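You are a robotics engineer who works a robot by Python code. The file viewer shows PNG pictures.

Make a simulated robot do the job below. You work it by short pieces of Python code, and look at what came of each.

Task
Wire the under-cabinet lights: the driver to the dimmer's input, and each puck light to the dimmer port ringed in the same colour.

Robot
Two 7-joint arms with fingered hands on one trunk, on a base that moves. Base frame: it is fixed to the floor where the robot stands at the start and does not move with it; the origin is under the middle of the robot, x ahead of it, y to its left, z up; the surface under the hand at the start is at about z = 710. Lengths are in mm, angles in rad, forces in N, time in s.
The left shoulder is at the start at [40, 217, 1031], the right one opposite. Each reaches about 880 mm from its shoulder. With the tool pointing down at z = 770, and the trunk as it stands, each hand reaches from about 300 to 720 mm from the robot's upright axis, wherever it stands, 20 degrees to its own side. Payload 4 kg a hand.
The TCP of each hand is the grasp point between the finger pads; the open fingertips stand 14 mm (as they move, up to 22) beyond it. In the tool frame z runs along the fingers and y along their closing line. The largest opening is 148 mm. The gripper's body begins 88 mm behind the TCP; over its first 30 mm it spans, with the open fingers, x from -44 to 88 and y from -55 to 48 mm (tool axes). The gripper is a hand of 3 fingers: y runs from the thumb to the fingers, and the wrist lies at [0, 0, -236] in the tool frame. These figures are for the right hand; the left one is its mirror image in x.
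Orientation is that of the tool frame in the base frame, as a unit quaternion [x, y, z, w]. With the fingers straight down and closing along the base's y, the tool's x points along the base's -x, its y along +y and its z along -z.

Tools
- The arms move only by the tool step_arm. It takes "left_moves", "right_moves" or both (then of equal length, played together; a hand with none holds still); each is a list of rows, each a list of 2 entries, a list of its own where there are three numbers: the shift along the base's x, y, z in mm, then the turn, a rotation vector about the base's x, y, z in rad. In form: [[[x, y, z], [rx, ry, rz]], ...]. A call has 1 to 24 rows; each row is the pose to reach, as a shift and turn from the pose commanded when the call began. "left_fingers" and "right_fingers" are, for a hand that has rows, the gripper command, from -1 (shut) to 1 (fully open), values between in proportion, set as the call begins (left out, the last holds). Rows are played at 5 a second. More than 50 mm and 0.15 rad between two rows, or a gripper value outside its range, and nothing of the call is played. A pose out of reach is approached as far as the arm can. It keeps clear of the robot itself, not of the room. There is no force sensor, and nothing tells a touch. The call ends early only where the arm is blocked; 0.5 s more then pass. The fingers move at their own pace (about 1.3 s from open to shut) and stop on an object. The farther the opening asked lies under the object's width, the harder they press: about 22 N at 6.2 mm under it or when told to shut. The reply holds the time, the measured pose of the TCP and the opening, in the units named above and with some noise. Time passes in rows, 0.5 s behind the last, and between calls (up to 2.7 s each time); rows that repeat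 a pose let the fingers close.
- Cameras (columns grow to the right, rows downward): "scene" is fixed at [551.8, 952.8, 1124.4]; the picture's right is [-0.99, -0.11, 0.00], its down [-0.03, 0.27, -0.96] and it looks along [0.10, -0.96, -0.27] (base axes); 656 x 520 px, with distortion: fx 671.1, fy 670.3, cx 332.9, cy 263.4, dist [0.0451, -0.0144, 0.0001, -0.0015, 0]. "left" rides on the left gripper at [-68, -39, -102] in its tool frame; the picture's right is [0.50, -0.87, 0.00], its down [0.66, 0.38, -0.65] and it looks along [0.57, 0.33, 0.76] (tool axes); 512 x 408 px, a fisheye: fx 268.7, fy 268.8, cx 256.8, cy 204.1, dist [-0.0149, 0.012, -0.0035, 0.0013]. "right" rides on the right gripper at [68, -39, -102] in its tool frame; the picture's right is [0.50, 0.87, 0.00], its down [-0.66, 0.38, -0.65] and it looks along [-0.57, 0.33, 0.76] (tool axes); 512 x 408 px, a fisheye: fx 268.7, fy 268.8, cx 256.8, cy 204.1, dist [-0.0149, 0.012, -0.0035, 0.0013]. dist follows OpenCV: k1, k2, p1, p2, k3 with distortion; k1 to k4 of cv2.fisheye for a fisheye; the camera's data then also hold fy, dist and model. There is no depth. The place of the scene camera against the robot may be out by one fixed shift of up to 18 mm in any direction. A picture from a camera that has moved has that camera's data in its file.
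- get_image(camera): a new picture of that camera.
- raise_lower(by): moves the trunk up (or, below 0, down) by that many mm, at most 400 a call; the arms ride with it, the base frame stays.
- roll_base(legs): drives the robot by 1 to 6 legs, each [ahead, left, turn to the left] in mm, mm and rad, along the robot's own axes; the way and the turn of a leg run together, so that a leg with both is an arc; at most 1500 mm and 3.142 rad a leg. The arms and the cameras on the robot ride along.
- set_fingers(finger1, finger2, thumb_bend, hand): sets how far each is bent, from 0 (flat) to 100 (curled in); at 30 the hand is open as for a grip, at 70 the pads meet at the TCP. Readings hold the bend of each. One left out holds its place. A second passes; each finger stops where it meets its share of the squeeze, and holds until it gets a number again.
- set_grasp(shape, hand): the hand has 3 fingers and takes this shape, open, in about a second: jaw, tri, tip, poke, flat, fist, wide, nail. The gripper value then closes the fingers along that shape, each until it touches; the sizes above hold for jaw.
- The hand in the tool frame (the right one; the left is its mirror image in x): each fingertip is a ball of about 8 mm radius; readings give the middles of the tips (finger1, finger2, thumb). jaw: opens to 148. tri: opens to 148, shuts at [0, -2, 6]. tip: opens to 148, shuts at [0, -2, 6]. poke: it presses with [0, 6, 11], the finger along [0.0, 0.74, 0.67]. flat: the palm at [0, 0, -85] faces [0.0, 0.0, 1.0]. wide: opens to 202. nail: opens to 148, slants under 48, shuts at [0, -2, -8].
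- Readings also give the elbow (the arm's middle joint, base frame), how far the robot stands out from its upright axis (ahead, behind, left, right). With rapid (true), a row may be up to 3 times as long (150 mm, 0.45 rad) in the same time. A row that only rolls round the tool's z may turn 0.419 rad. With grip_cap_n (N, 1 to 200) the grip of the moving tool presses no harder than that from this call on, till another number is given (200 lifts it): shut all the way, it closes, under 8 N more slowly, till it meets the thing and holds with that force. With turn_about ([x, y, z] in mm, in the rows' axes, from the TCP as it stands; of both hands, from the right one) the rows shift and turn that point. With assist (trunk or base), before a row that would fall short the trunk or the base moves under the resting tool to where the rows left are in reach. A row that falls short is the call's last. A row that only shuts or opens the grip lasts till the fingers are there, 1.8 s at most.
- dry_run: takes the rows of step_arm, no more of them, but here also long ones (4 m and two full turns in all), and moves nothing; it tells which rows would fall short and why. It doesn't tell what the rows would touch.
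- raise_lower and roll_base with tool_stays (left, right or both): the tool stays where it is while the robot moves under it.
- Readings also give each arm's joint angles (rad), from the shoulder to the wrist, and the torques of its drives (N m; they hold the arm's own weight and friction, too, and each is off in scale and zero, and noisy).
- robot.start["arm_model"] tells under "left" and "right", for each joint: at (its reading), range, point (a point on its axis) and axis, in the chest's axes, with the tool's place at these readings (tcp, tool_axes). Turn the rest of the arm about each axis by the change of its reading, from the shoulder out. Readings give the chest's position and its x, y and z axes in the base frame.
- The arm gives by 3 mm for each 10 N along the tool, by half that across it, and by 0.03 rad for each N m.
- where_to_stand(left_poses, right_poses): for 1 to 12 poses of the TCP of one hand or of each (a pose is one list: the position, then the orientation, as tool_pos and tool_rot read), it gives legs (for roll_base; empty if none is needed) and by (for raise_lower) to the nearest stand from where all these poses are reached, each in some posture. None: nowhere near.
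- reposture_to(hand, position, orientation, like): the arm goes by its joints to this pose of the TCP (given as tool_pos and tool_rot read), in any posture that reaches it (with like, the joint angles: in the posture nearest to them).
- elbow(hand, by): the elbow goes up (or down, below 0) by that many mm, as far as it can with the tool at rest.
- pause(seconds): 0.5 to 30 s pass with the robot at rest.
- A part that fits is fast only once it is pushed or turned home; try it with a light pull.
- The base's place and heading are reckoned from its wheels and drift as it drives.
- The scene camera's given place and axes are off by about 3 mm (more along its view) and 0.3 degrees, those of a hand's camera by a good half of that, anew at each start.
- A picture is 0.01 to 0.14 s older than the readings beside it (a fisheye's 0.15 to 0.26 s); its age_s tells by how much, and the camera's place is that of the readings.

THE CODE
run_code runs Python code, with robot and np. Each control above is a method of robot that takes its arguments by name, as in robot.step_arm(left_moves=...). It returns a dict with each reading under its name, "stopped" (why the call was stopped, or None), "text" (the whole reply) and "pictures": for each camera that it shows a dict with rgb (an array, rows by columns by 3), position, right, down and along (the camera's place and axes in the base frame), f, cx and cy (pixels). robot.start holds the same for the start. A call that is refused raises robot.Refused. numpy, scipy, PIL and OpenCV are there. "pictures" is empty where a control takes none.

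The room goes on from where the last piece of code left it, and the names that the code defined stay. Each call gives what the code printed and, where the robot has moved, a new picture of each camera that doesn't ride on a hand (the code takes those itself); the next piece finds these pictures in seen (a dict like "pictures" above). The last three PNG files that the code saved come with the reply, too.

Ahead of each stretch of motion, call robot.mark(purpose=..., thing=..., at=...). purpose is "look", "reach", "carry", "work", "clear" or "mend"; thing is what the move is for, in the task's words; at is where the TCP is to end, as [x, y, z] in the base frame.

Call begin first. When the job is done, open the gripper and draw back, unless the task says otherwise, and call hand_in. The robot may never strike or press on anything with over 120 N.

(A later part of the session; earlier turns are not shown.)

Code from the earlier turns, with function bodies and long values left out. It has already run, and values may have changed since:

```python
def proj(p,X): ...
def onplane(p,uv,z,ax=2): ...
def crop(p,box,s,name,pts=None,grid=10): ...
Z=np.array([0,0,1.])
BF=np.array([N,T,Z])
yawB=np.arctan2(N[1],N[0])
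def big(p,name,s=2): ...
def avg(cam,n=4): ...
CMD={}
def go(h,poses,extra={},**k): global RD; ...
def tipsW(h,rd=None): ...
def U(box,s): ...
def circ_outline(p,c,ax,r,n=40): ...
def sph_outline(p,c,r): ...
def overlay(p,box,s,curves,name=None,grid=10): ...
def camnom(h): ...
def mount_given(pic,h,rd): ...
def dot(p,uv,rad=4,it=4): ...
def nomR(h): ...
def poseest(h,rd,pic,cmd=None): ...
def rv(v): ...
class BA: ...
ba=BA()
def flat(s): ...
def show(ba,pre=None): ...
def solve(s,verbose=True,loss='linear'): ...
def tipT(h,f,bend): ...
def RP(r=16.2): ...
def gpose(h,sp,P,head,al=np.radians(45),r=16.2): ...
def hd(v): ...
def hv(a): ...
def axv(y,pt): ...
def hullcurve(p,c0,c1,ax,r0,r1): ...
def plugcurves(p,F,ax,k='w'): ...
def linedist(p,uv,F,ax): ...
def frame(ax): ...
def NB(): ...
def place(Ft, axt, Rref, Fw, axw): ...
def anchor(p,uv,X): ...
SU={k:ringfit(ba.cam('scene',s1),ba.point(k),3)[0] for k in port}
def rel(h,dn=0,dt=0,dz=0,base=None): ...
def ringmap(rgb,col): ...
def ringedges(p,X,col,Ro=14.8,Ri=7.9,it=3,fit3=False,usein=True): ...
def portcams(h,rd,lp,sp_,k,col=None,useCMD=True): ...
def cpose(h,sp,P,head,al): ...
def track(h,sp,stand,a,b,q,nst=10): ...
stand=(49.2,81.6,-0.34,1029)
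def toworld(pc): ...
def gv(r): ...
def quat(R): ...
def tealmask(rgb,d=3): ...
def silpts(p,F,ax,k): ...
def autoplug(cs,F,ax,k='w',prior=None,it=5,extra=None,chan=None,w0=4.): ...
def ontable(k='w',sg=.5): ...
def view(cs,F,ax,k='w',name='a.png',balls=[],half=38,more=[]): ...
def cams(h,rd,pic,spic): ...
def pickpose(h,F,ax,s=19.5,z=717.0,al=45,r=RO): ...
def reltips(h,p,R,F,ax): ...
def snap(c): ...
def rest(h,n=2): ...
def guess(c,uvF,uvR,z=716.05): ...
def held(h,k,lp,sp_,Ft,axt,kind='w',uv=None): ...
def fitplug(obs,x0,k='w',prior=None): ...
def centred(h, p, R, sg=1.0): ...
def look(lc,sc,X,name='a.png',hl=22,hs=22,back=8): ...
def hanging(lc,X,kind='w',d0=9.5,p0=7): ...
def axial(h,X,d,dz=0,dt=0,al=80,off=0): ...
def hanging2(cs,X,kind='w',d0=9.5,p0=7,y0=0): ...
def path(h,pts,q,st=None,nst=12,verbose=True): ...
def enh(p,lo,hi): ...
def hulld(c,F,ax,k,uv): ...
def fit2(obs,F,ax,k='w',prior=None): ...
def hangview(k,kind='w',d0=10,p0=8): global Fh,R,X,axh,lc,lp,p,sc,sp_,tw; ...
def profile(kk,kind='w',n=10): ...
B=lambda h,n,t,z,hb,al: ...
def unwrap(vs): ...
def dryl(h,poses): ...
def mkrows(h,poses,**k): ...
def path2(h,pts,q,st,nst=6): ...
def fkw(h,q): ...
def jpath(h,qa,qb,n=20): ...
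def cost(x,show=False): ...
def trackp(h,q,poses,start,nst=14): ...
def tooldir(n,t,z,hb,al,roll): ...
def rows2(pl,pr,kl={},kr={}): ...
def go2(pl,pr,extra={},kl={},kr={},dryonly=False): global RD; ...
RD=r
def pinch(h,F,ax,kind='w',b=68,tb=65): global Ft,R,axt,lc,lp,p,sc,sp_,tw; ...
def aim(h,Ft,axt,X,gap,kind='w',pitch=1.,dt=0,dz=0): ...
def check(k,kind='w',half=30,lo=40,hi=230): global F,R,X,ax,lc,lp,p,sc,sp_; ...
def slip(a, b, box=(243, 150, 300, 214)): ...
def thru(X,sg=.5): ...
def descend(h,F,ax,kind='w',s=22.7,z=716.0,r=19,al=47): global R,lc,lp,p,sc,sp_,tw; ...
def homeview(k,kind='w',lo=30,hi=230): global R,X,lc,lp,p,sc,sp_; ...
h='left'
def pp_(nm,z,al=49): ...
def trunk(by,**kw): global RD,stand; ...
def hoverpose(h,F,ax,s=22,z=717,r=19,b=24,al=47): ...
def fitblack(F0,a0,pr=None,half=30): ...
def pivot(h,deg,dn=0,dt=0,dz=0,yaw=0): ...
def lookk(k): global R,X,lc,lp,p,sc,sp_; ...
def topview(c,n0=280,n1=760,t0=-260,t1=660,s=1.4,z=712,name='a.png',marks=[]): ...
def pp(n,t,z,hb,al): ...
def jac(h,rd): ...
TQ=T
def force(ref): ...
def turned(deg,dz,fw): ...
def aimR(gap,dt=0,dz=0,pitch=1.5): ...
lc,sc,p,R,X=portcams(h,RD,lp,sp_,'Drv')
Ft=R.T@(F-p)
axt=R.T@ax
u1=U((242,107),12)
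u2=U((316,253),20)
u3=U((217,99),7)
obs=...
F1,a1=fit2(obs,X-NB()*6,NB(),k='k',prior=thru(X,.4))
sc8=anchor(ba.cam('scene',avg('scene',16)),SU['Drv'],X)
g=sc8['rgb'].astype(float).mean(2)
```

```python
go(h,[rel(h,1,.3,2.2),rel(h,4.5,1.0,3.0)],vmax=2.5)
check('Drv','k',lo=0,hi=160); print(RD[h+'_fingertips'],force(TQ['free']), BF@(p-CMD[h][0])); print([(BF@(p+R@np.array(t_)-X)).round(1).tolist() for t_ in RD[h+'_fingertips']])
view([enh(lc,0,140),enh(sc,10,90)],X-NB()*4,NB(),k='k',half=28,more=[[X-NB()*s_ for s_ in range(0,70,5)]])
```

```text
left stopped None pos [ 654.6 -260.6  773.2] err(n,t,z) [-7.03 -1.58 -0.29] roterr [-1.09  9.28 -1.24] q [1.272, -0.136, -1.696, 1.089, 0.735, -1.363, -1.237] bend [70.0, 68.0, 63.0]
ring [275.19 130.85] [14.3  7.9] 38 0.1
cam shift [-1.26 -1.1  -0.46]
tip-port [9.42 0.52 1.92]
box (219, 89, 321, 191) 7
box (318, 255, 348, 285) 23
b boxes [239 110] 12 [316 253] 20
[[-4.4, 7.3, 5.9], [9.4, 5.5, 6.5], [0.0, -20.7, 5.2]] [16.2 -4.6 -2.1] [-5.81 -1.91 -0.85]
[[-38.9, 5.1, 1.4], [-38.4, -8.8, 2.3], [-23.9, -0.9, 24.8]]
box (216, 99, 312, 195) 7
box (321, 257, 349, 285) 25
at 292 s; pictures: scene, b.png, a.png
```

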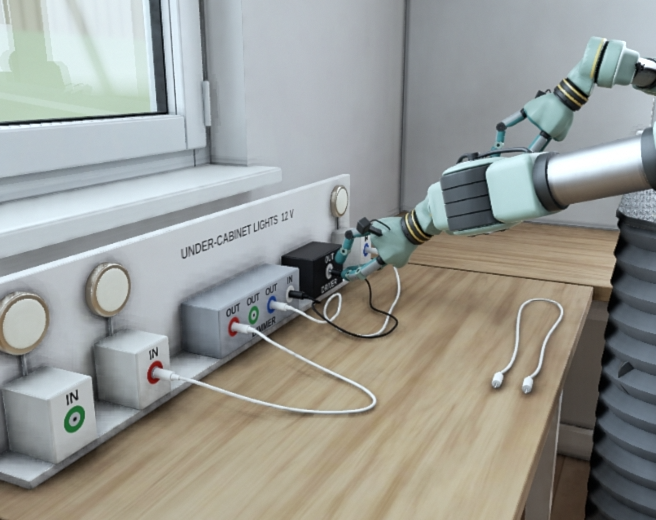

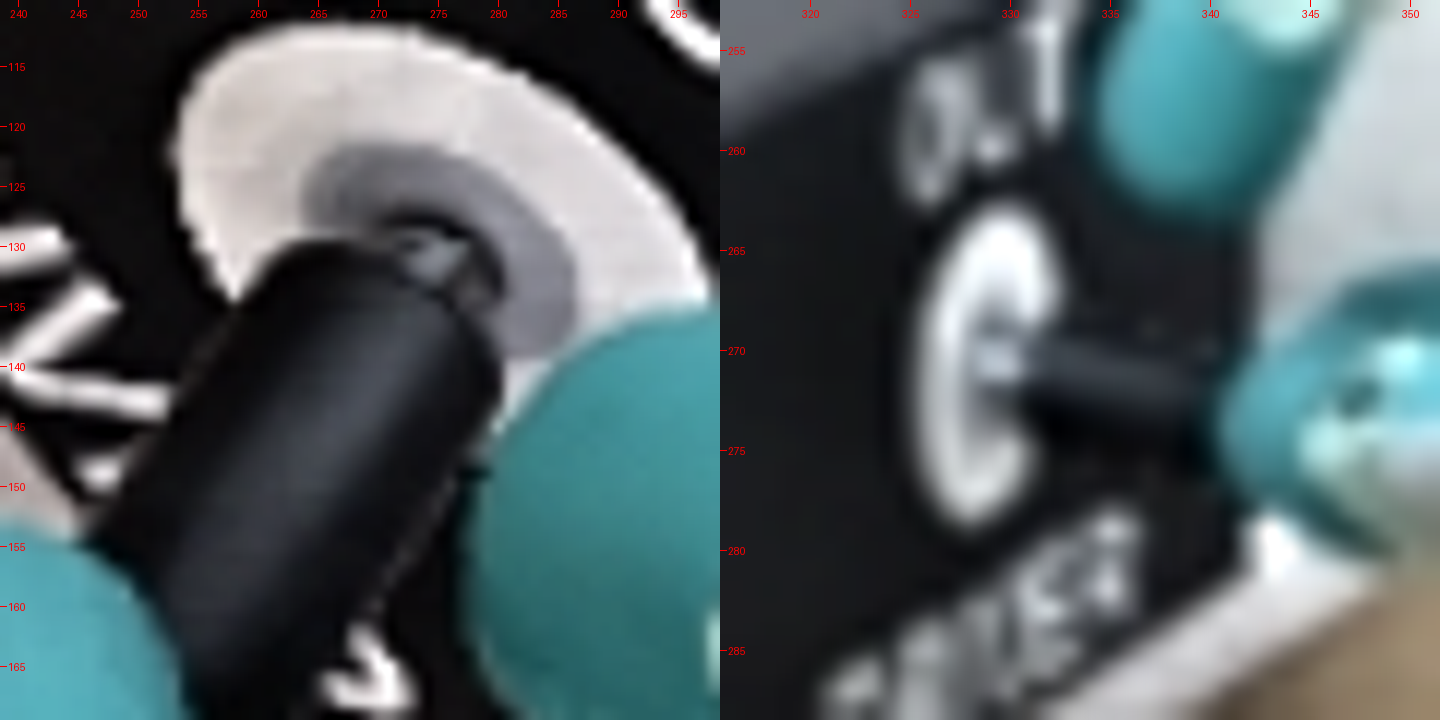

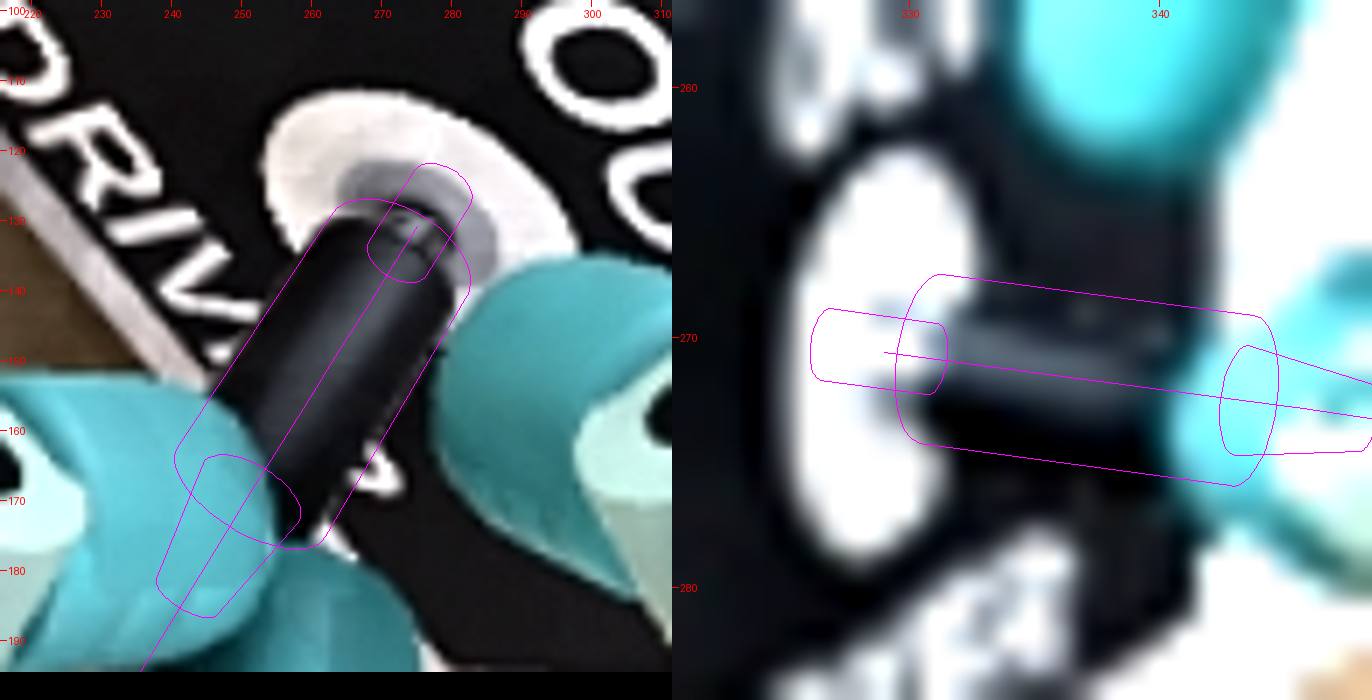

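```python
go(h,[rel(h,0.3,2.6,3.2)],vmax=2)
check('Drv','k',lo=0,hi=160); print(RD[h+'_fingertips'],force(TQ['free']), BF@(p-CMD[h][0])); print([(BF@(p+R@np.array(t_)-X)).round(1).tolist() for t_ in RD[h+'_fingertips']])
view([enh(lc,0,140),enh(sc,10,90)],X-NB()*3,NB(),k='k',half=28,more=[[X-NB()*s_ for s_ in range(0,70,5)]])
```

```text
left stopped None pos [ 656.9 -260.1  776.2] err(n,t,z) [-5.31 -2.95 -0.49] roterr [-5.81 11.88 -5.04] q [1.278, -0.131, -1.693, 1.098, 0.742, -1.365, -1.243] bend [69.0, 68.0, 63.0]
ring [272.06 133.88] [14.4  7.9] 36 0.09
cam shift [-1.53 -1.16 -0.63]
tip-port [10.28  1.69  4.69]
box (219, 89, 321, 191) 7
box (317, 253, 347, 283) 23
b boxes [236 113] 12 [316 253] 20
[[-5.2, 9.7, 6.2], [9.2, 7.2, 7.1], [0.0, -20.7, 5.2]] [11.8  0.6  0.1] [-5.23 -3.23 -1.17]
[[-39.1, 7.3, 2.2], [-38.1, -7.3, 3.5], [-23.0, 0.4, 27.6]]
box (215, 102, 309, 196) 7
box (321, 257, 349, 285) 25
at 293 s; pictures: scene, b.png, a.png
```

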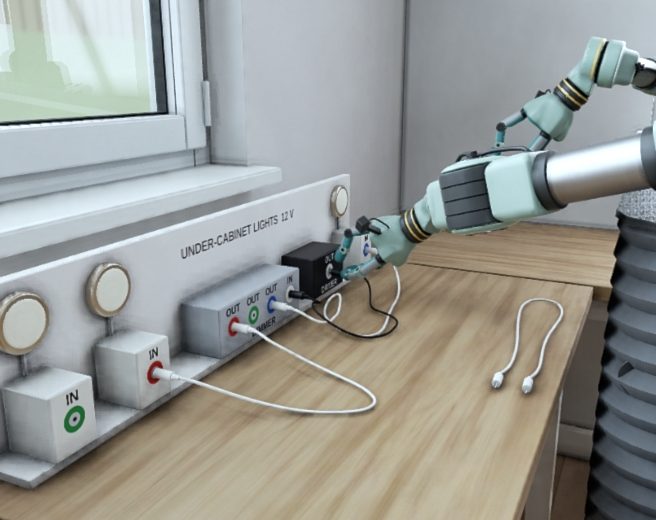

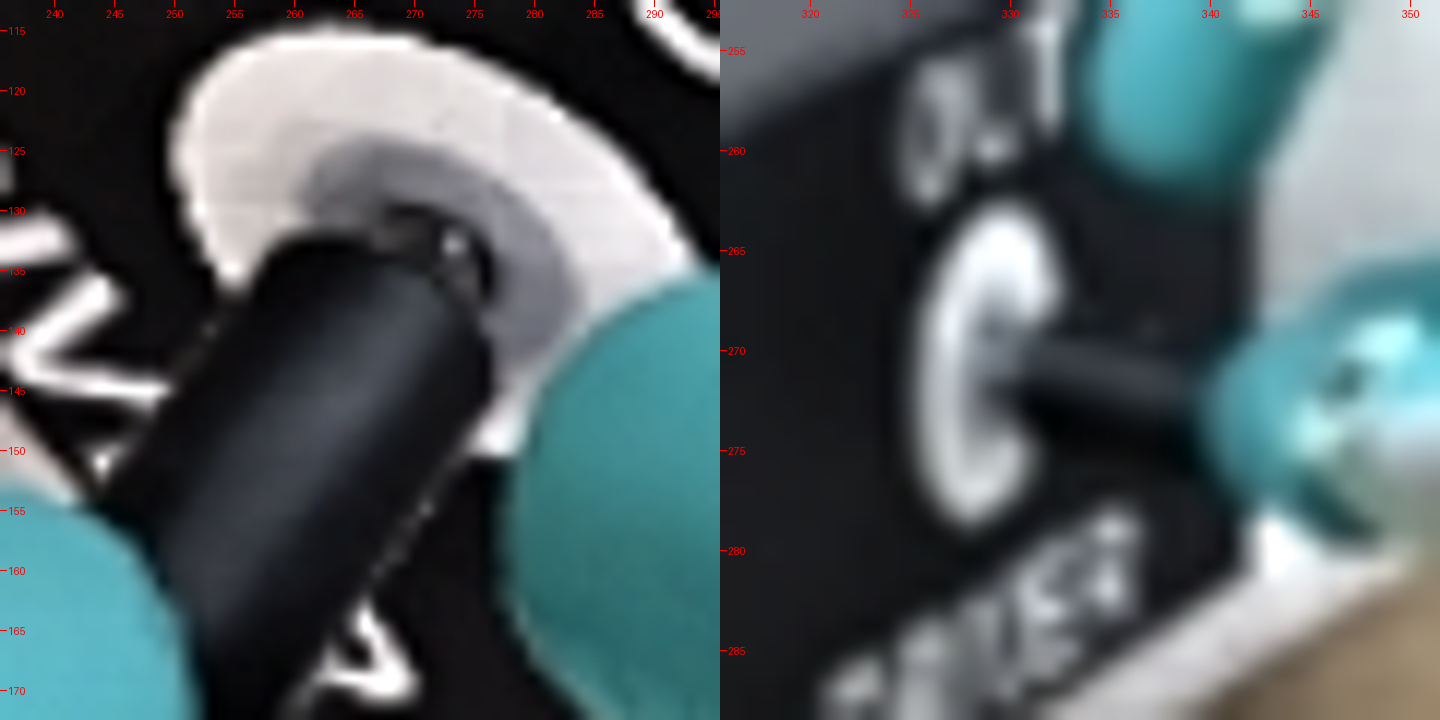

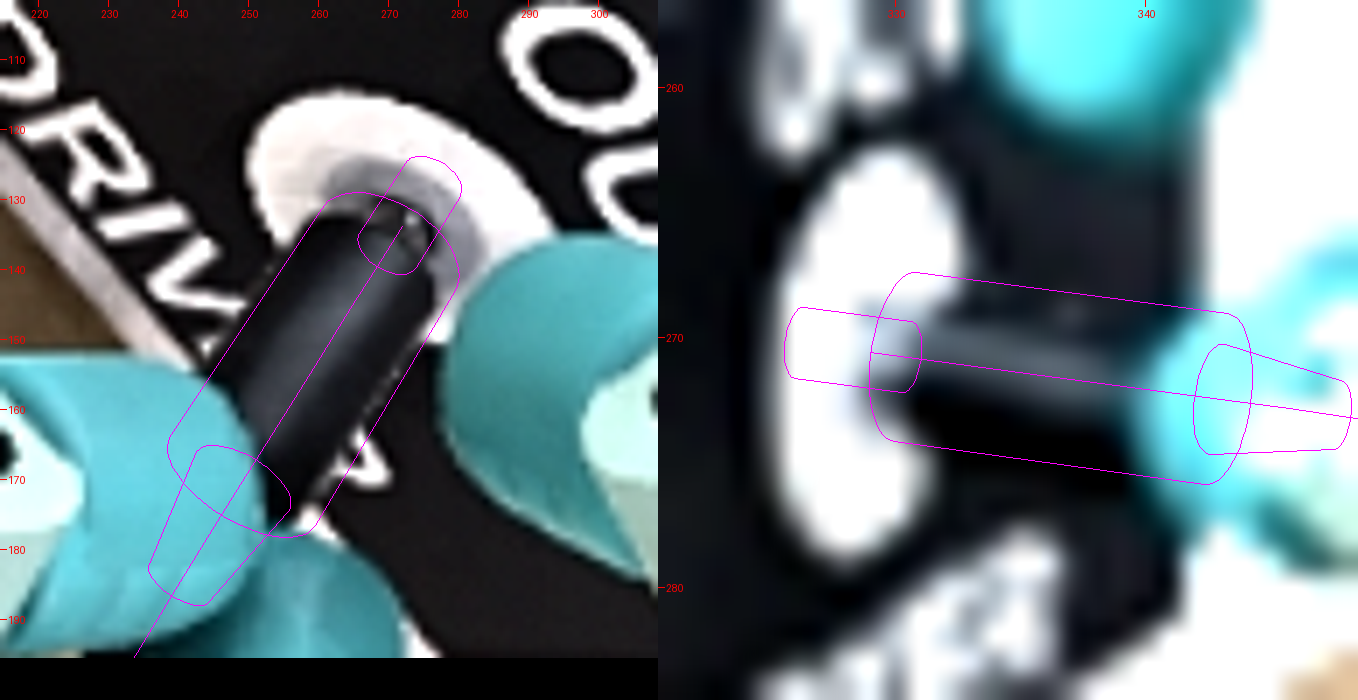

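```python
go(h,[rel(h,1.2,-.7,2.6),rel(h,4.5,-.4,3.6)],vmax=2)
check('Drv','k',lo=0,hi=160); print(RD[h+'_fingertips'],force(TQ['free']), BF@(p-CMD[h][0])); print([(BF@(p+R@np.array(t_)-X)).round(1).tolist() for t_ in RD[h+'_fingertips']])
view([enh(lc,0,140),enh(sc,10,90)],X-NB()*0,NB(),k='k',half=28,more=[[X-NB()*s_ for s_ in range(0,70,5)]])
```

```text
left stopped None pos [ 661.7 -260.2  779.5] err(n,t,z) [-5.25 -1.07 -0.79] roterr [-0.3  13.26 -3.41] q [1.285, -0.134, -1.689, 1.08, 0.745, -1.351, -1.258] bend [69.0, 68.0, 63.0]
ring [264.66 140.99] [14.33  7.9 ] 36 0.1
cam shift [-1.38 -1.23 -0.37]
tip-port [15.11  2.42  8.33]
box (219, 89, 321, 191) 7
box (315, 251, 345, 281) 23
b boxes [229 121] 12 [316 253] 20
[[-6.0, 7.9, 6.1], [8.2, 6.8, 7.5], [0.0, -20.7, 5.2]] [12.9 -1.7 -0.8] [-4.9  -2.18 -1.11]
[[-33.3, 8.7, 7.4], [-32.6, -5.6, 7.2], [-18.2, 1.1, 31.2]]
box (209, 105, 303, 199) 7
box (319, 257, 347, 285) 25
at 295 s; pictures: scene, b.png, a.png
```

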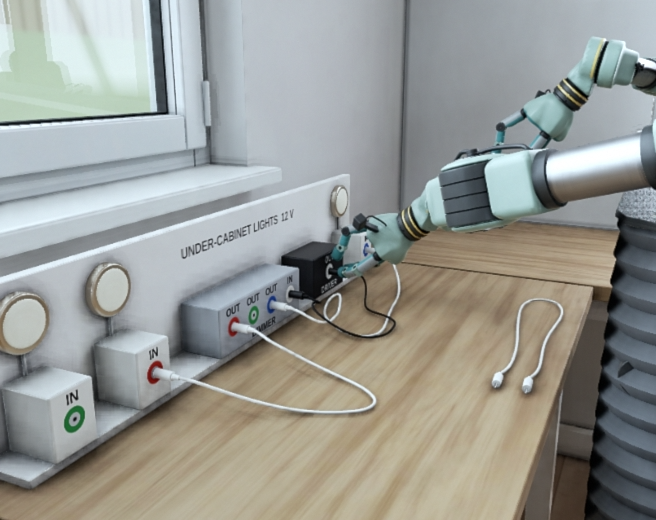

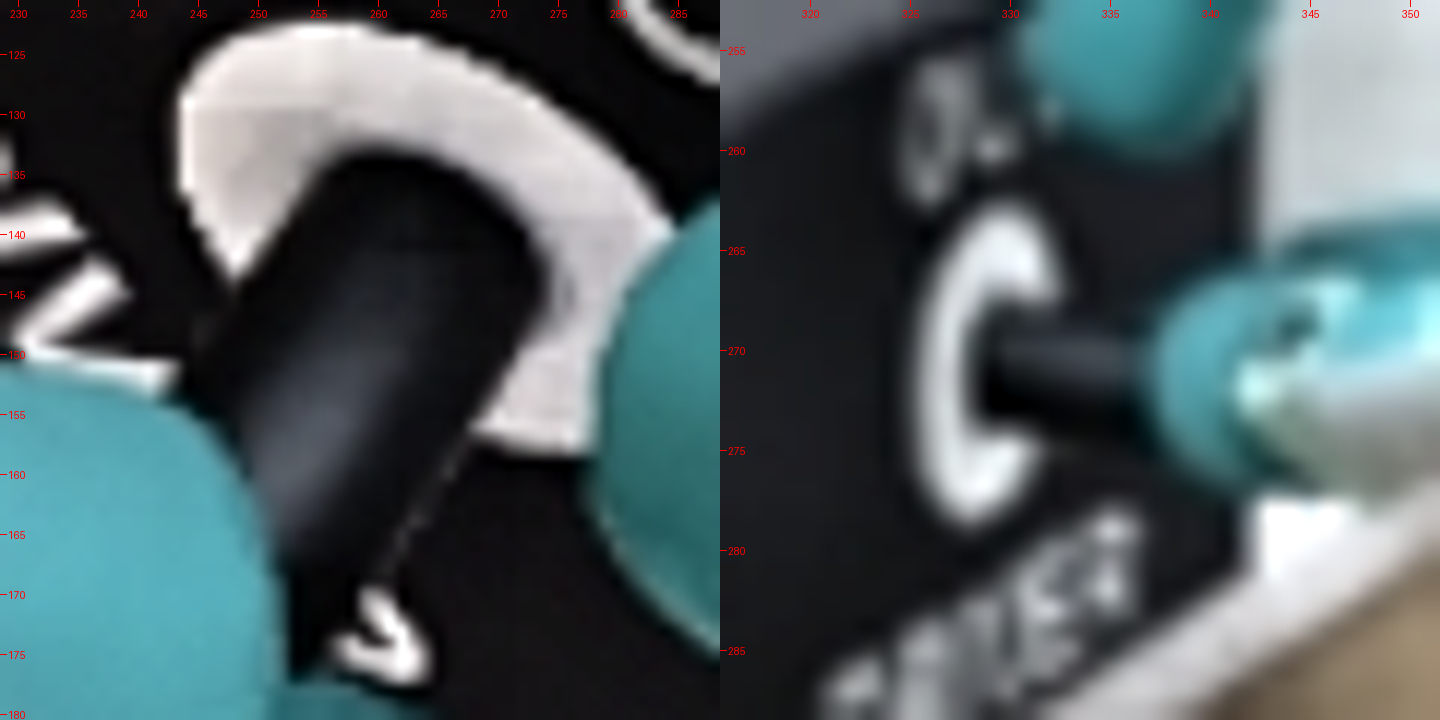

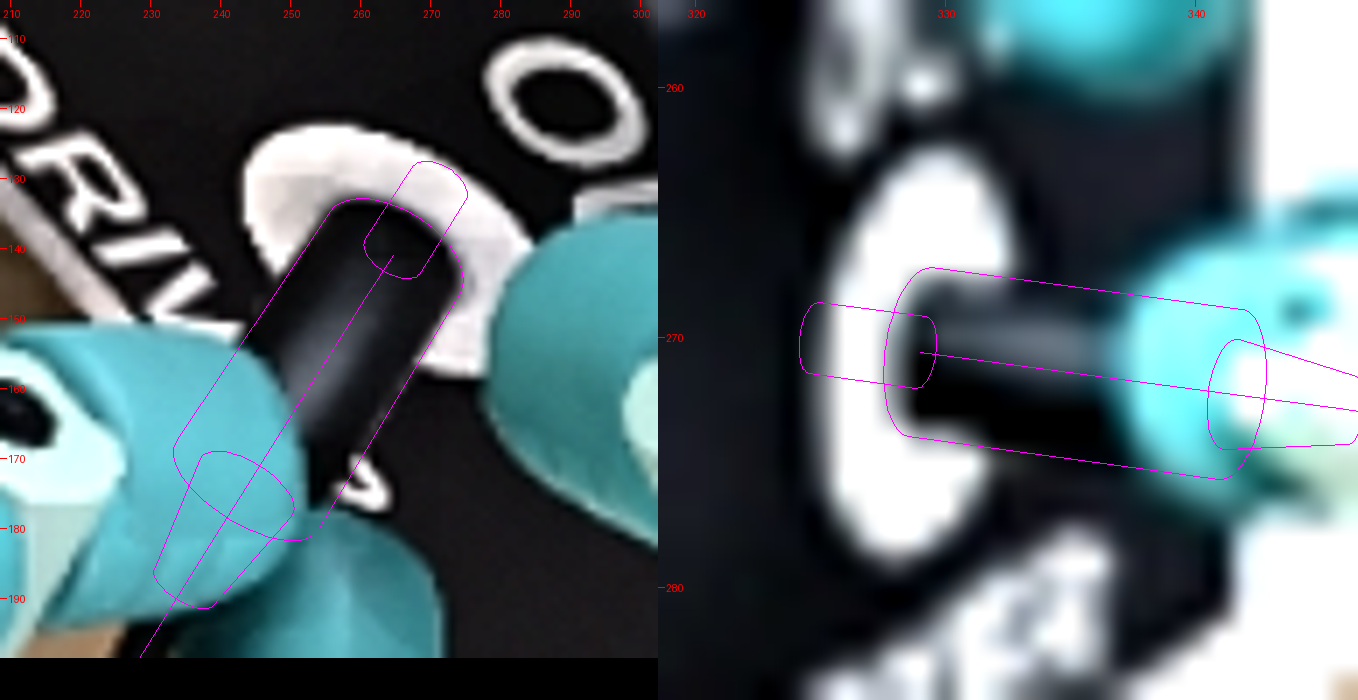

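```python
go(h,[rel(h,2.0,0,-1.2)],vmax=3); print(force(TQ['free']))
go(h,[rel(h,-10.5,-3,-3)],vmax=5); print(force(TQ['free']))
check('Drv','k',lo=0,hi=160); print(RD[h+'_fingertips'], BF@(p-CMD[h][0])); print([(BF@(p+R@np.array(t_)-X)).round(1).tolist() for t_ in RD[h+'_fingertips']])
view([enh(lc,0,140),enh(sc,10,120)],X,NB(),k='k',half=28,name='b.png')
sc0=ba.cam('scene',avg('scene',10)); crop(sc0,(480,355,550,405),16,'a.png',grid=5)
```

```text
left stopped None pos [ 661.8 -260.6  779.6] err(n,t,z) [-7.02 -1.42  0.51] roterr [-2.03 12.39 -6.19] q [1.285, -0.136, -1.689, 1.073, 0.747, -1.346, -1.264] bend [69.0, 68.0, 63.0]
[17.1 -3.5 -3.5]
left stopped None pos [ 658.1 -261.2  775.7] err(n,t,z) [ 0.17 -0.18 -0.39] roterr [ 0.06  0.53 -1.04] q [1.274, -0.133, -1.691, 1.098, 0.726, -1.374, -1.234] bend [70.0, 69.0, 63.0]
[-0.5  1.1 -0.7]
ring [268.51 138.34] [14.88  7.9 ] 35 0.11
cam shift [1.14 0.64 0.59]
tip-port [13.02  2.49  6.57]
box (219, 89, 321, 191) 7
box (316, 252, 346, 282) 23
b boxes [233 118] 12 [316 253] 20
[[-5.2, 6.1, 6.2], [8.7, 3.9, 7.1], [0.0, -20.7, 5.2]] [1.43 0.79 0.92]
[[-34.4, 7.7, 6.6], [-33.4, -6.3, 7.7], [-20.5, 1.1, 29.2]]
box (214, 103, 308, 197) 7
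box (319, 257, 347, 285) 25
at 297 s; pictures: scene, b.png, a.png
```

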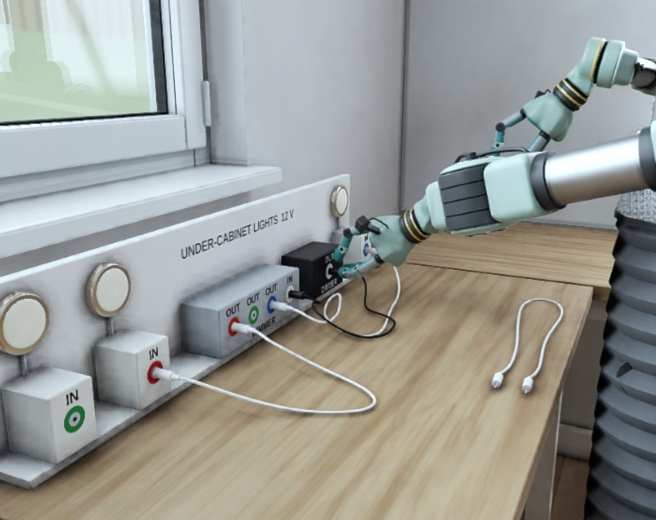

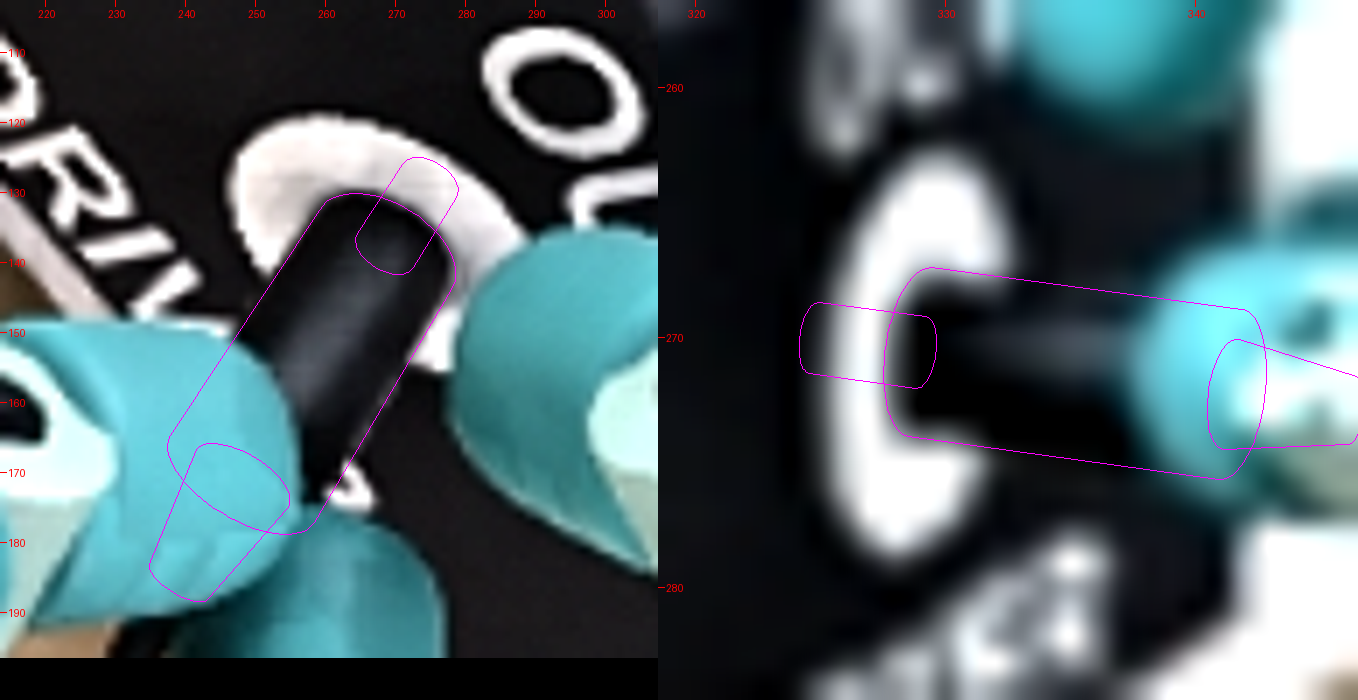

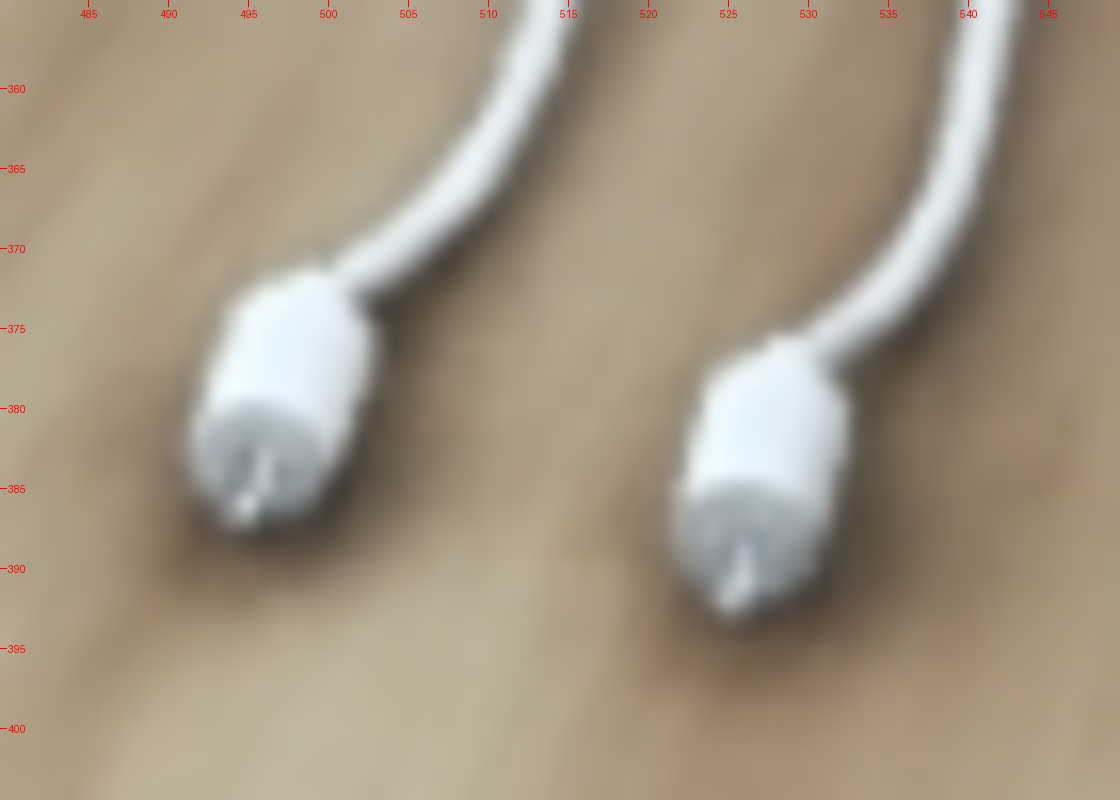

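```python
FN1=onplane(sc0,(495.7,383.3),716.05); FN2=onplane(sc0,(525.9,388.4),716.05); aN=axv(yawB+np.radians(92),0); print(BF@FN1,BF@FN2)
hv_=hoverpose(h,FN1,aN,s=22,z=717,r=19,b=26,al=40)
poses=[rel(h,-1.5,0,1),rel(h,-7,0,7),rel(h,-35,0,36),B(h,560,30,835,25,42),B(h,420,120,800,75,40),hv_]
Xg=ba.point('Dg')
dryl(h,poses+[pickpose(h,FN1,aN,s=22,z=716,r=19,al=40),B(h,400,200,790,80,40),B(h,560,238,790,10,40),B(h,712,238,765,0,42),axial(h,Xg,46,-8,al=77),axial(h,Xg,24,-2,al=81)])
print(len(mkrows(h,poses,vmax=[1.5,8,24,45,45,25],wmax=.14)))
q=np.array(RD[h+'_joint angles'])
print(path2(h,[(690,-30,800,0,50),(560,30,835,25,42),(420,120,800,75,40),(372,170,740,92,40),(372,187,718,92,40),(400,200,790,80,40),(560,238,790,10,40),(712,238,765,0,42),(700,238,754,0,77),(722,238,760,0,81),(660,238,810,0,60),(400,160,800,70,40),(332,186,718,92,40),(400,300,790,70,40),(600,590,790,10,40),(712,598,765,0,42),(700,598,754,0,77),(722,598,760,0,81)],q,stand))
```

```text
[370.13 221.4  716.05] [330.48 219.03 716.05]
every row is in reach
26
(array([ 0.53,  0.83, -0.54,  1.1 , -0.  ,  0.03, -2.2 ]), [np.float64(0.28), np.float64(0.23), np.float64(0.26), np.float64(0.36), np.float64(0.41), np.float64(0.39), np.float64(0.5), np.float64(0.86), np.float64(0.9), np.float64(0.6), -1, -1, -1, np.float64(0.07), np.float64(0.19), np.float64(0.28), np.float64(0.8)])
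at 297 s; pictures: scene
```

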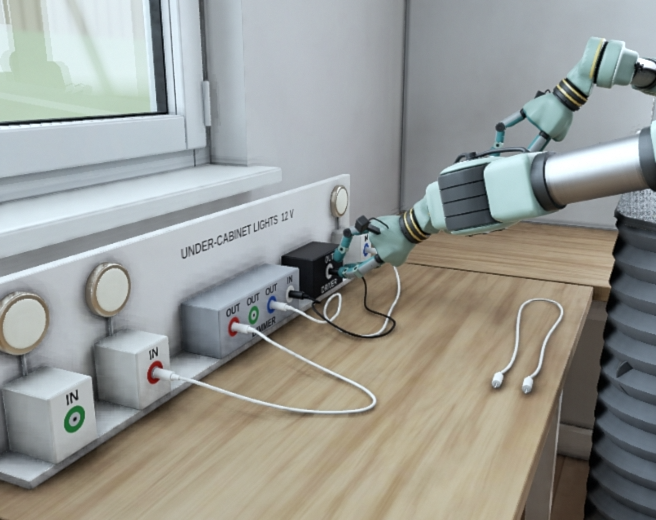

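```python
robot.mark(purpose='clear',thing='black lead plug in the driver',at=[float(v) for v in poses[2][0]])
go(h,poses[:3],extra={'left_fingers':gv(19.5)},vmax=[1.5,8,24],ease=False)
robot.mark(purpose='reach',thing='white lead for the green puck light, first plug',at=[float(v) for v in hv_[0]])
go(h,poses[3:],vmax=[45,45,25],wmax=.135)
lp,sp_=rest(h); lp=avg('left',4); sp_=avg('scene',6); lc,sc,p,R=cams(h,RD,lp,sp_); print(RD[h+'_fingertips'])
big(lp,'b.png')
try: F,ax=autoplug([lc],FN1,aN,k='w',prior=ontable('w',.3))
except Exception as e: print(e); F,ax=FN1,aN
tw=reltips(h,p,R,F,ax); view([lc,sc],F,ax,k='w',half=45,balls=tw)
```

```text
left stopped None pos [ 625.3 -249.7  812.3] err(n,t,z) [ 0.42 -0.08  0.21] roterr [-0.16  1.73  1.94] q [1.316, -0.08, -1.656, 1.333, 0.834, -1.607, -1.121] bend [64.0, 64.0, 64.0]
left stopped None pos [411.4  52.7 747.2] err(n,t,z) [-0.59 -0.24 -0.42] roterr [3.   3.09 2.25] q [1.625, -0.059, -2.136, 1.84, 2.396, -2.053, 1.014] bend [64.0, 64.0, 64.0]
[[-17.0, 10.3, 5.8], [17.4, 10.4, 4.8], [-0.3, -19.7, 6.5]]
F [371.25 219.96 715.98] yawB 95.1 pitch -0.0 sd [0.3  0.23 0.31] [1.   0.57] n [24] rms 0.77
tips rel [[-36.6, 20.0, 20.4], [-39.2, -14.3, 21.1], [-14.1, 2.1, 39.2]]
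box (182, 75, 326, 219) 5
box (465, 348, 527, 410) 11
at 302 s; pictures: scene, b.png, a.png
```

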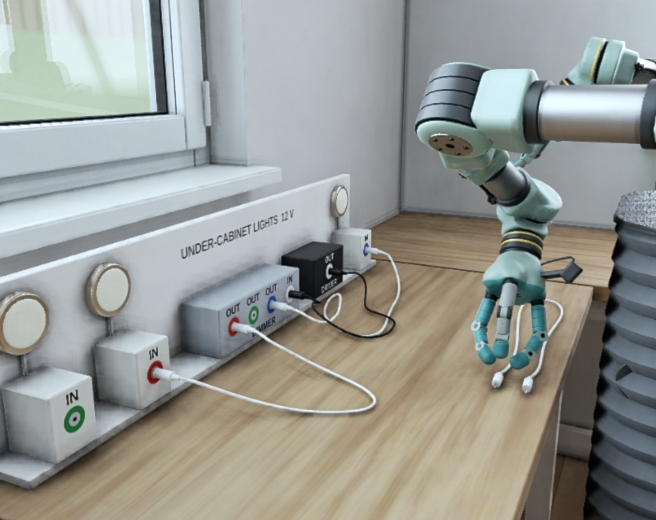

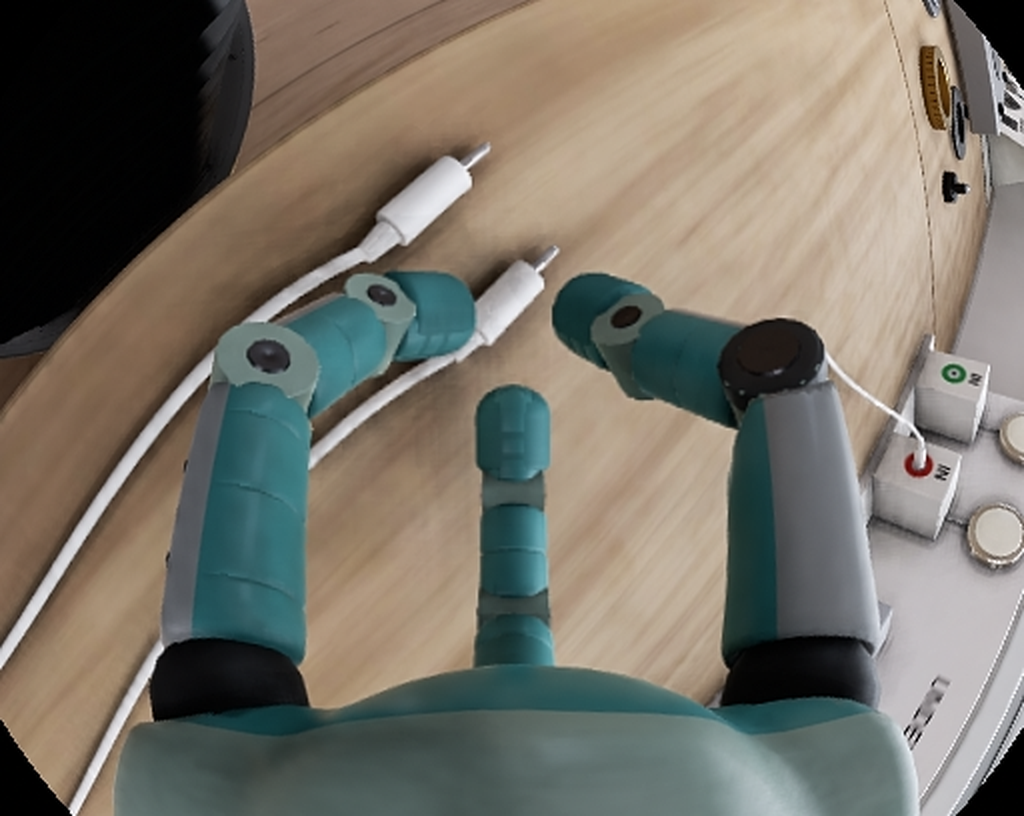

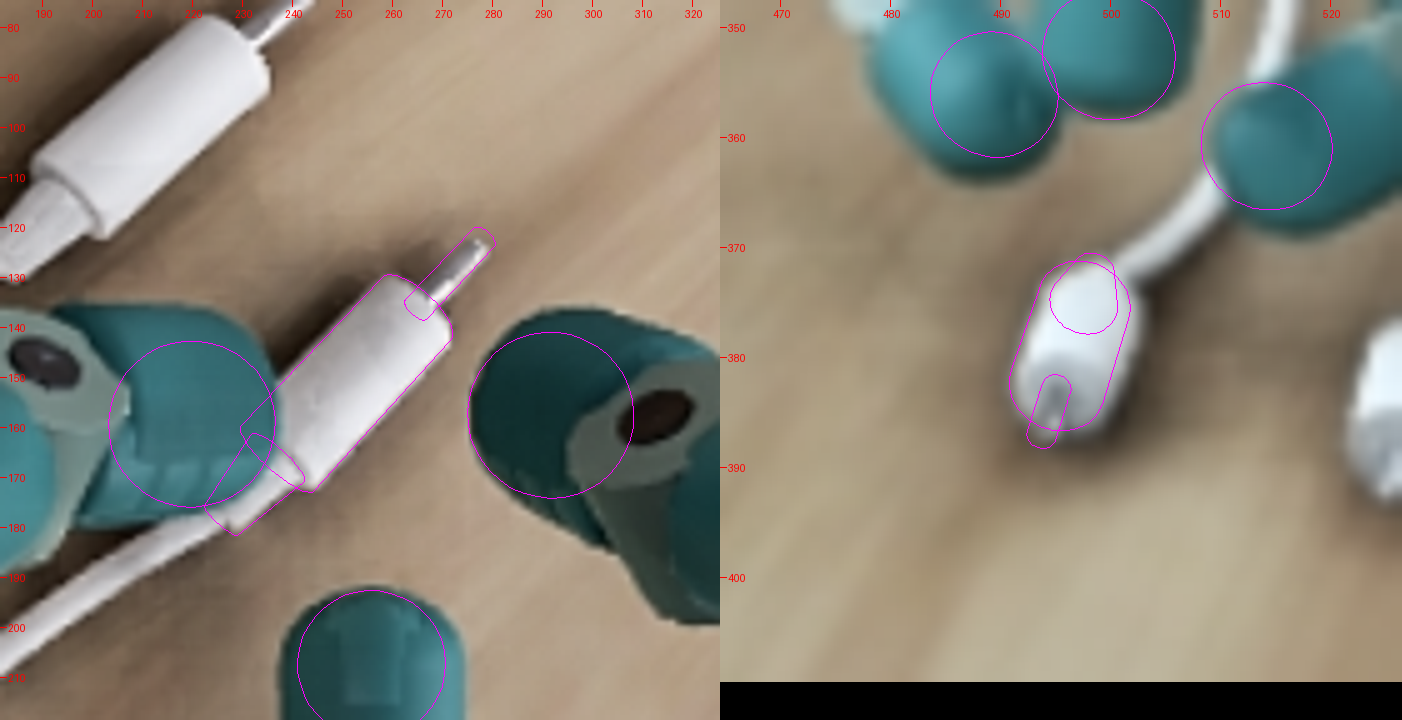

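```python
ax=axv(hd(ax)-np.radians(1),0)
F,ax=descend(h,F,ax,'w',s=23,z=717.2,r=20,al=40); print(RD[h+'_fingertips'])
```

```text
left stopped None pos [417.8  67.1 729.5] err(n,t,z) [-0.58  0.78  1.28] roterr [ 3.37  3.57 -0.25] q [1.587, -0.026, -2.161, 1.826, 2.353, -2.033, 1.011] bend [64.0, 64.0, 64.0]
F [370.57 220.81 715.94] yawB 97.0 pitch 0.1 sd [0.31 0.18 0.32] [1.21 0.57] n [23] rms 1.0
tips rel [[-21.1, 18.4, 4.1], [-23.3, -15.0, 3.7], [-0.5, 0.1, 21.1]]
box (185, 96, 323, 234) 5
box (470, 354, 522, 406) 13
[[-17.5, 7.7, 5.7], [16.0, 8.3, 5.6], [-0.3, -19.7, 6.5]]
at 304 s; pictures: scene, c.png
```

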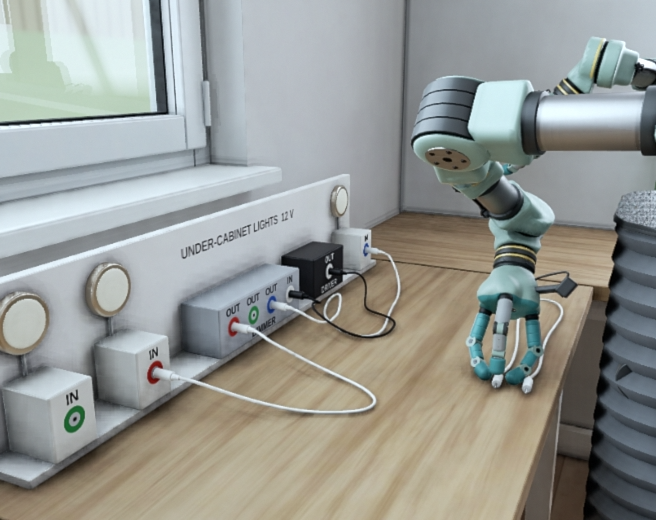

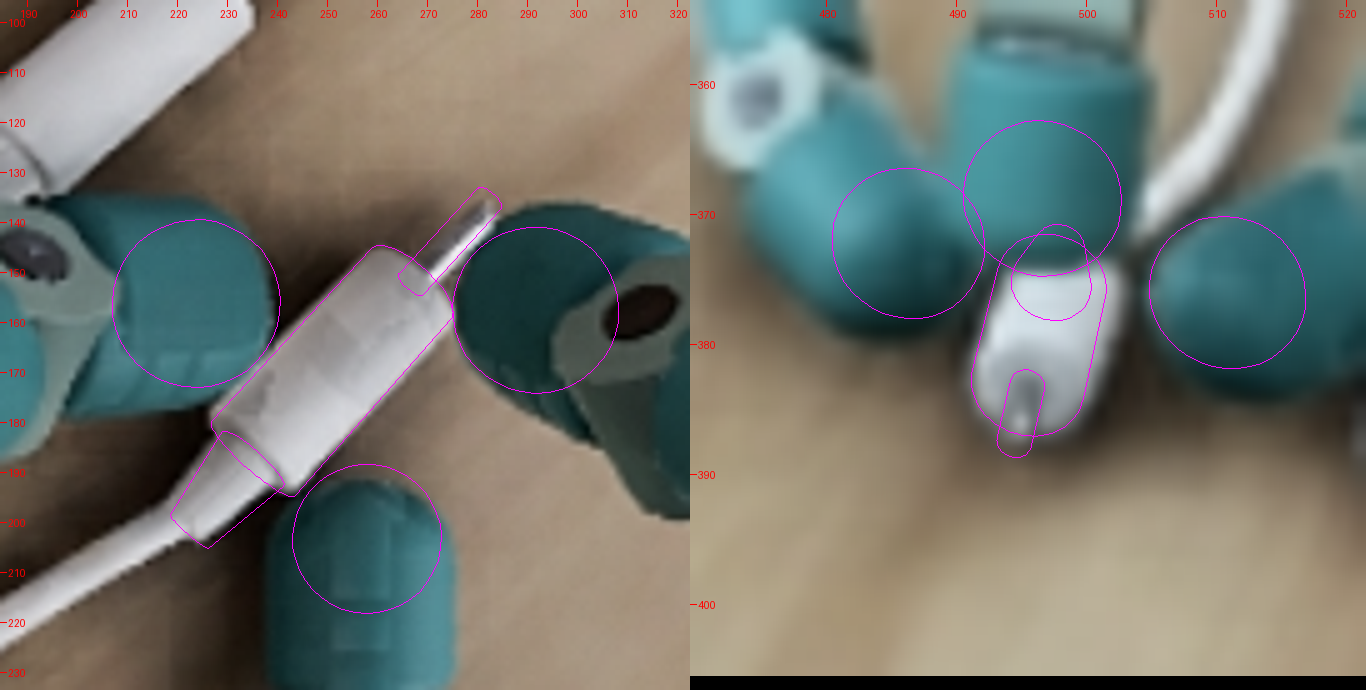

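```python
F,ax=pinch(h,F,ax,'w',b=68,tb=65.3)
```

```text
[66.0, 68.0, 65.0] [[-13.8, 7.2, 7.7], [10.4, 6.2, 5.8], [0.3, -16.9, 6.4]] None
F [370.96 220.66 716.14] yawB 92.9 pitch 0.0 sd [0.43 0.39 0.5 ] [2.39 0.57] n [10] rms 0.42
tips rel [[-20.5, 13.3, 2.0], [-20.4, -10.9, 4.0], [-2.6, -0.5, 18.5]]
box (184, 94, 324, 234) 5
box (470, 353, 522, 405) 13
[-0.1  -6.97 22.24] [ 0.02 -0.76  0.65]
at 306 s; pictures: scene, a.png
```

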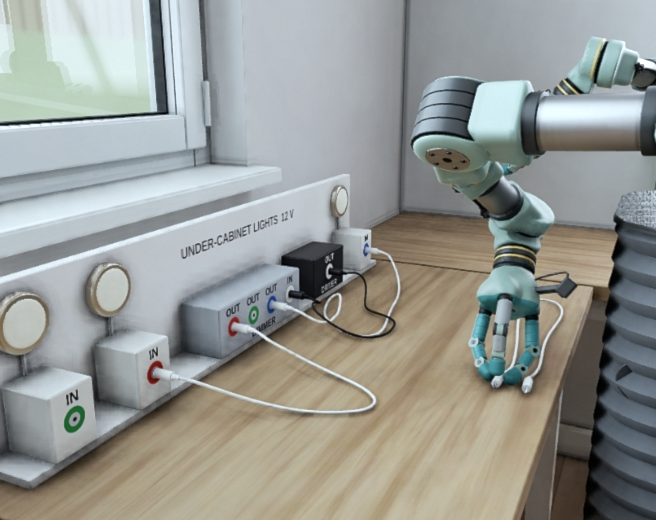

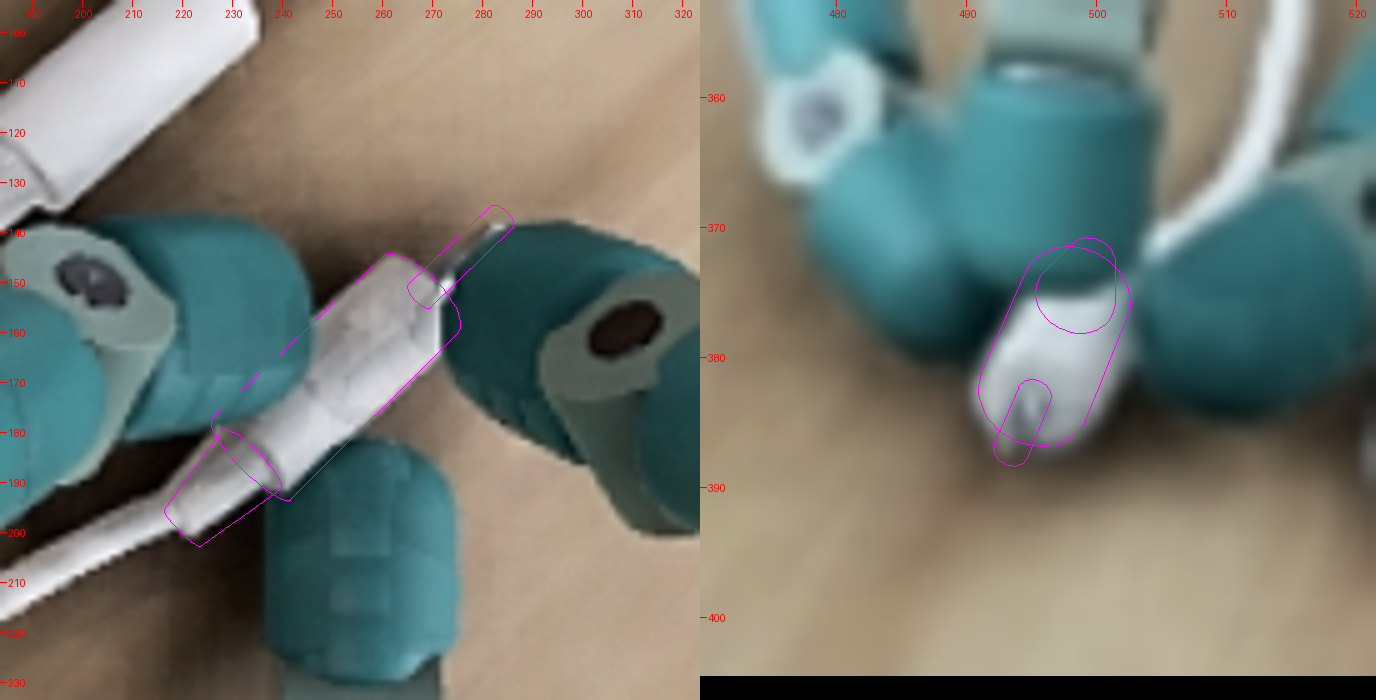

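```python
p0,R0=CMD[h]
robot.mark(purpose='carry',thing='white lead plug to the green dimmer port',at=[float(v) for v in p0+Z*14])
go(h,[(p0+Z*14,R0)],vmax=6)
lp,sp_=rest(h); lp=avg('left',4); sp_=avg('scene',6); lc,sc,p,R=cams(h,RD,lp,sp_); print(RD[h+'_fingertips'])
Fg=p+R@Ft; ag=R@axt
try: F,ax=autoplug([lc,sc],Fg,ag,k='w',prior=lambda x:np.r_[(x[:3]-Fg)/2,(x[4]-np.arcsin(ag[2]))/.1])
except Exception as e: print(e); F,ax=Fg,ag
tw=reltips(h,p,R,F,ax); view([lc,sc],F,ax,k='w',half=38)
```

```text
left stopped None pos [418.4  67.1 741.2] err(n,t,z) [-0.01  0.98 -1.02] roterr [ 5.89  4.09 -0.41] q [1.62, -0.024, -2.155, 1.847, 2.377, -2.03, 1.009] bend [66.0, 68.0, 65.0]
[[-11.4, 6.4, 7.0], [10.7, 3.0, 6.5], [0.3, -16.9, 6.4]]
F [374.41 222.47 724.99] yawB 60.4 pitch 7.2 sd [0.6  0.7  1.05] [4.42 5.12] n [5, 12] rms 1.53
tips rel [[-24.7, 0.3, 10.5], [-10.3, -16.9, 11.3], [-1.9, 0.2, 23.2]]
box (184, 89, 318, 223) 5
box (471, 350, 523, 402) 13
at 307 s; pictures: scene, a.png
```

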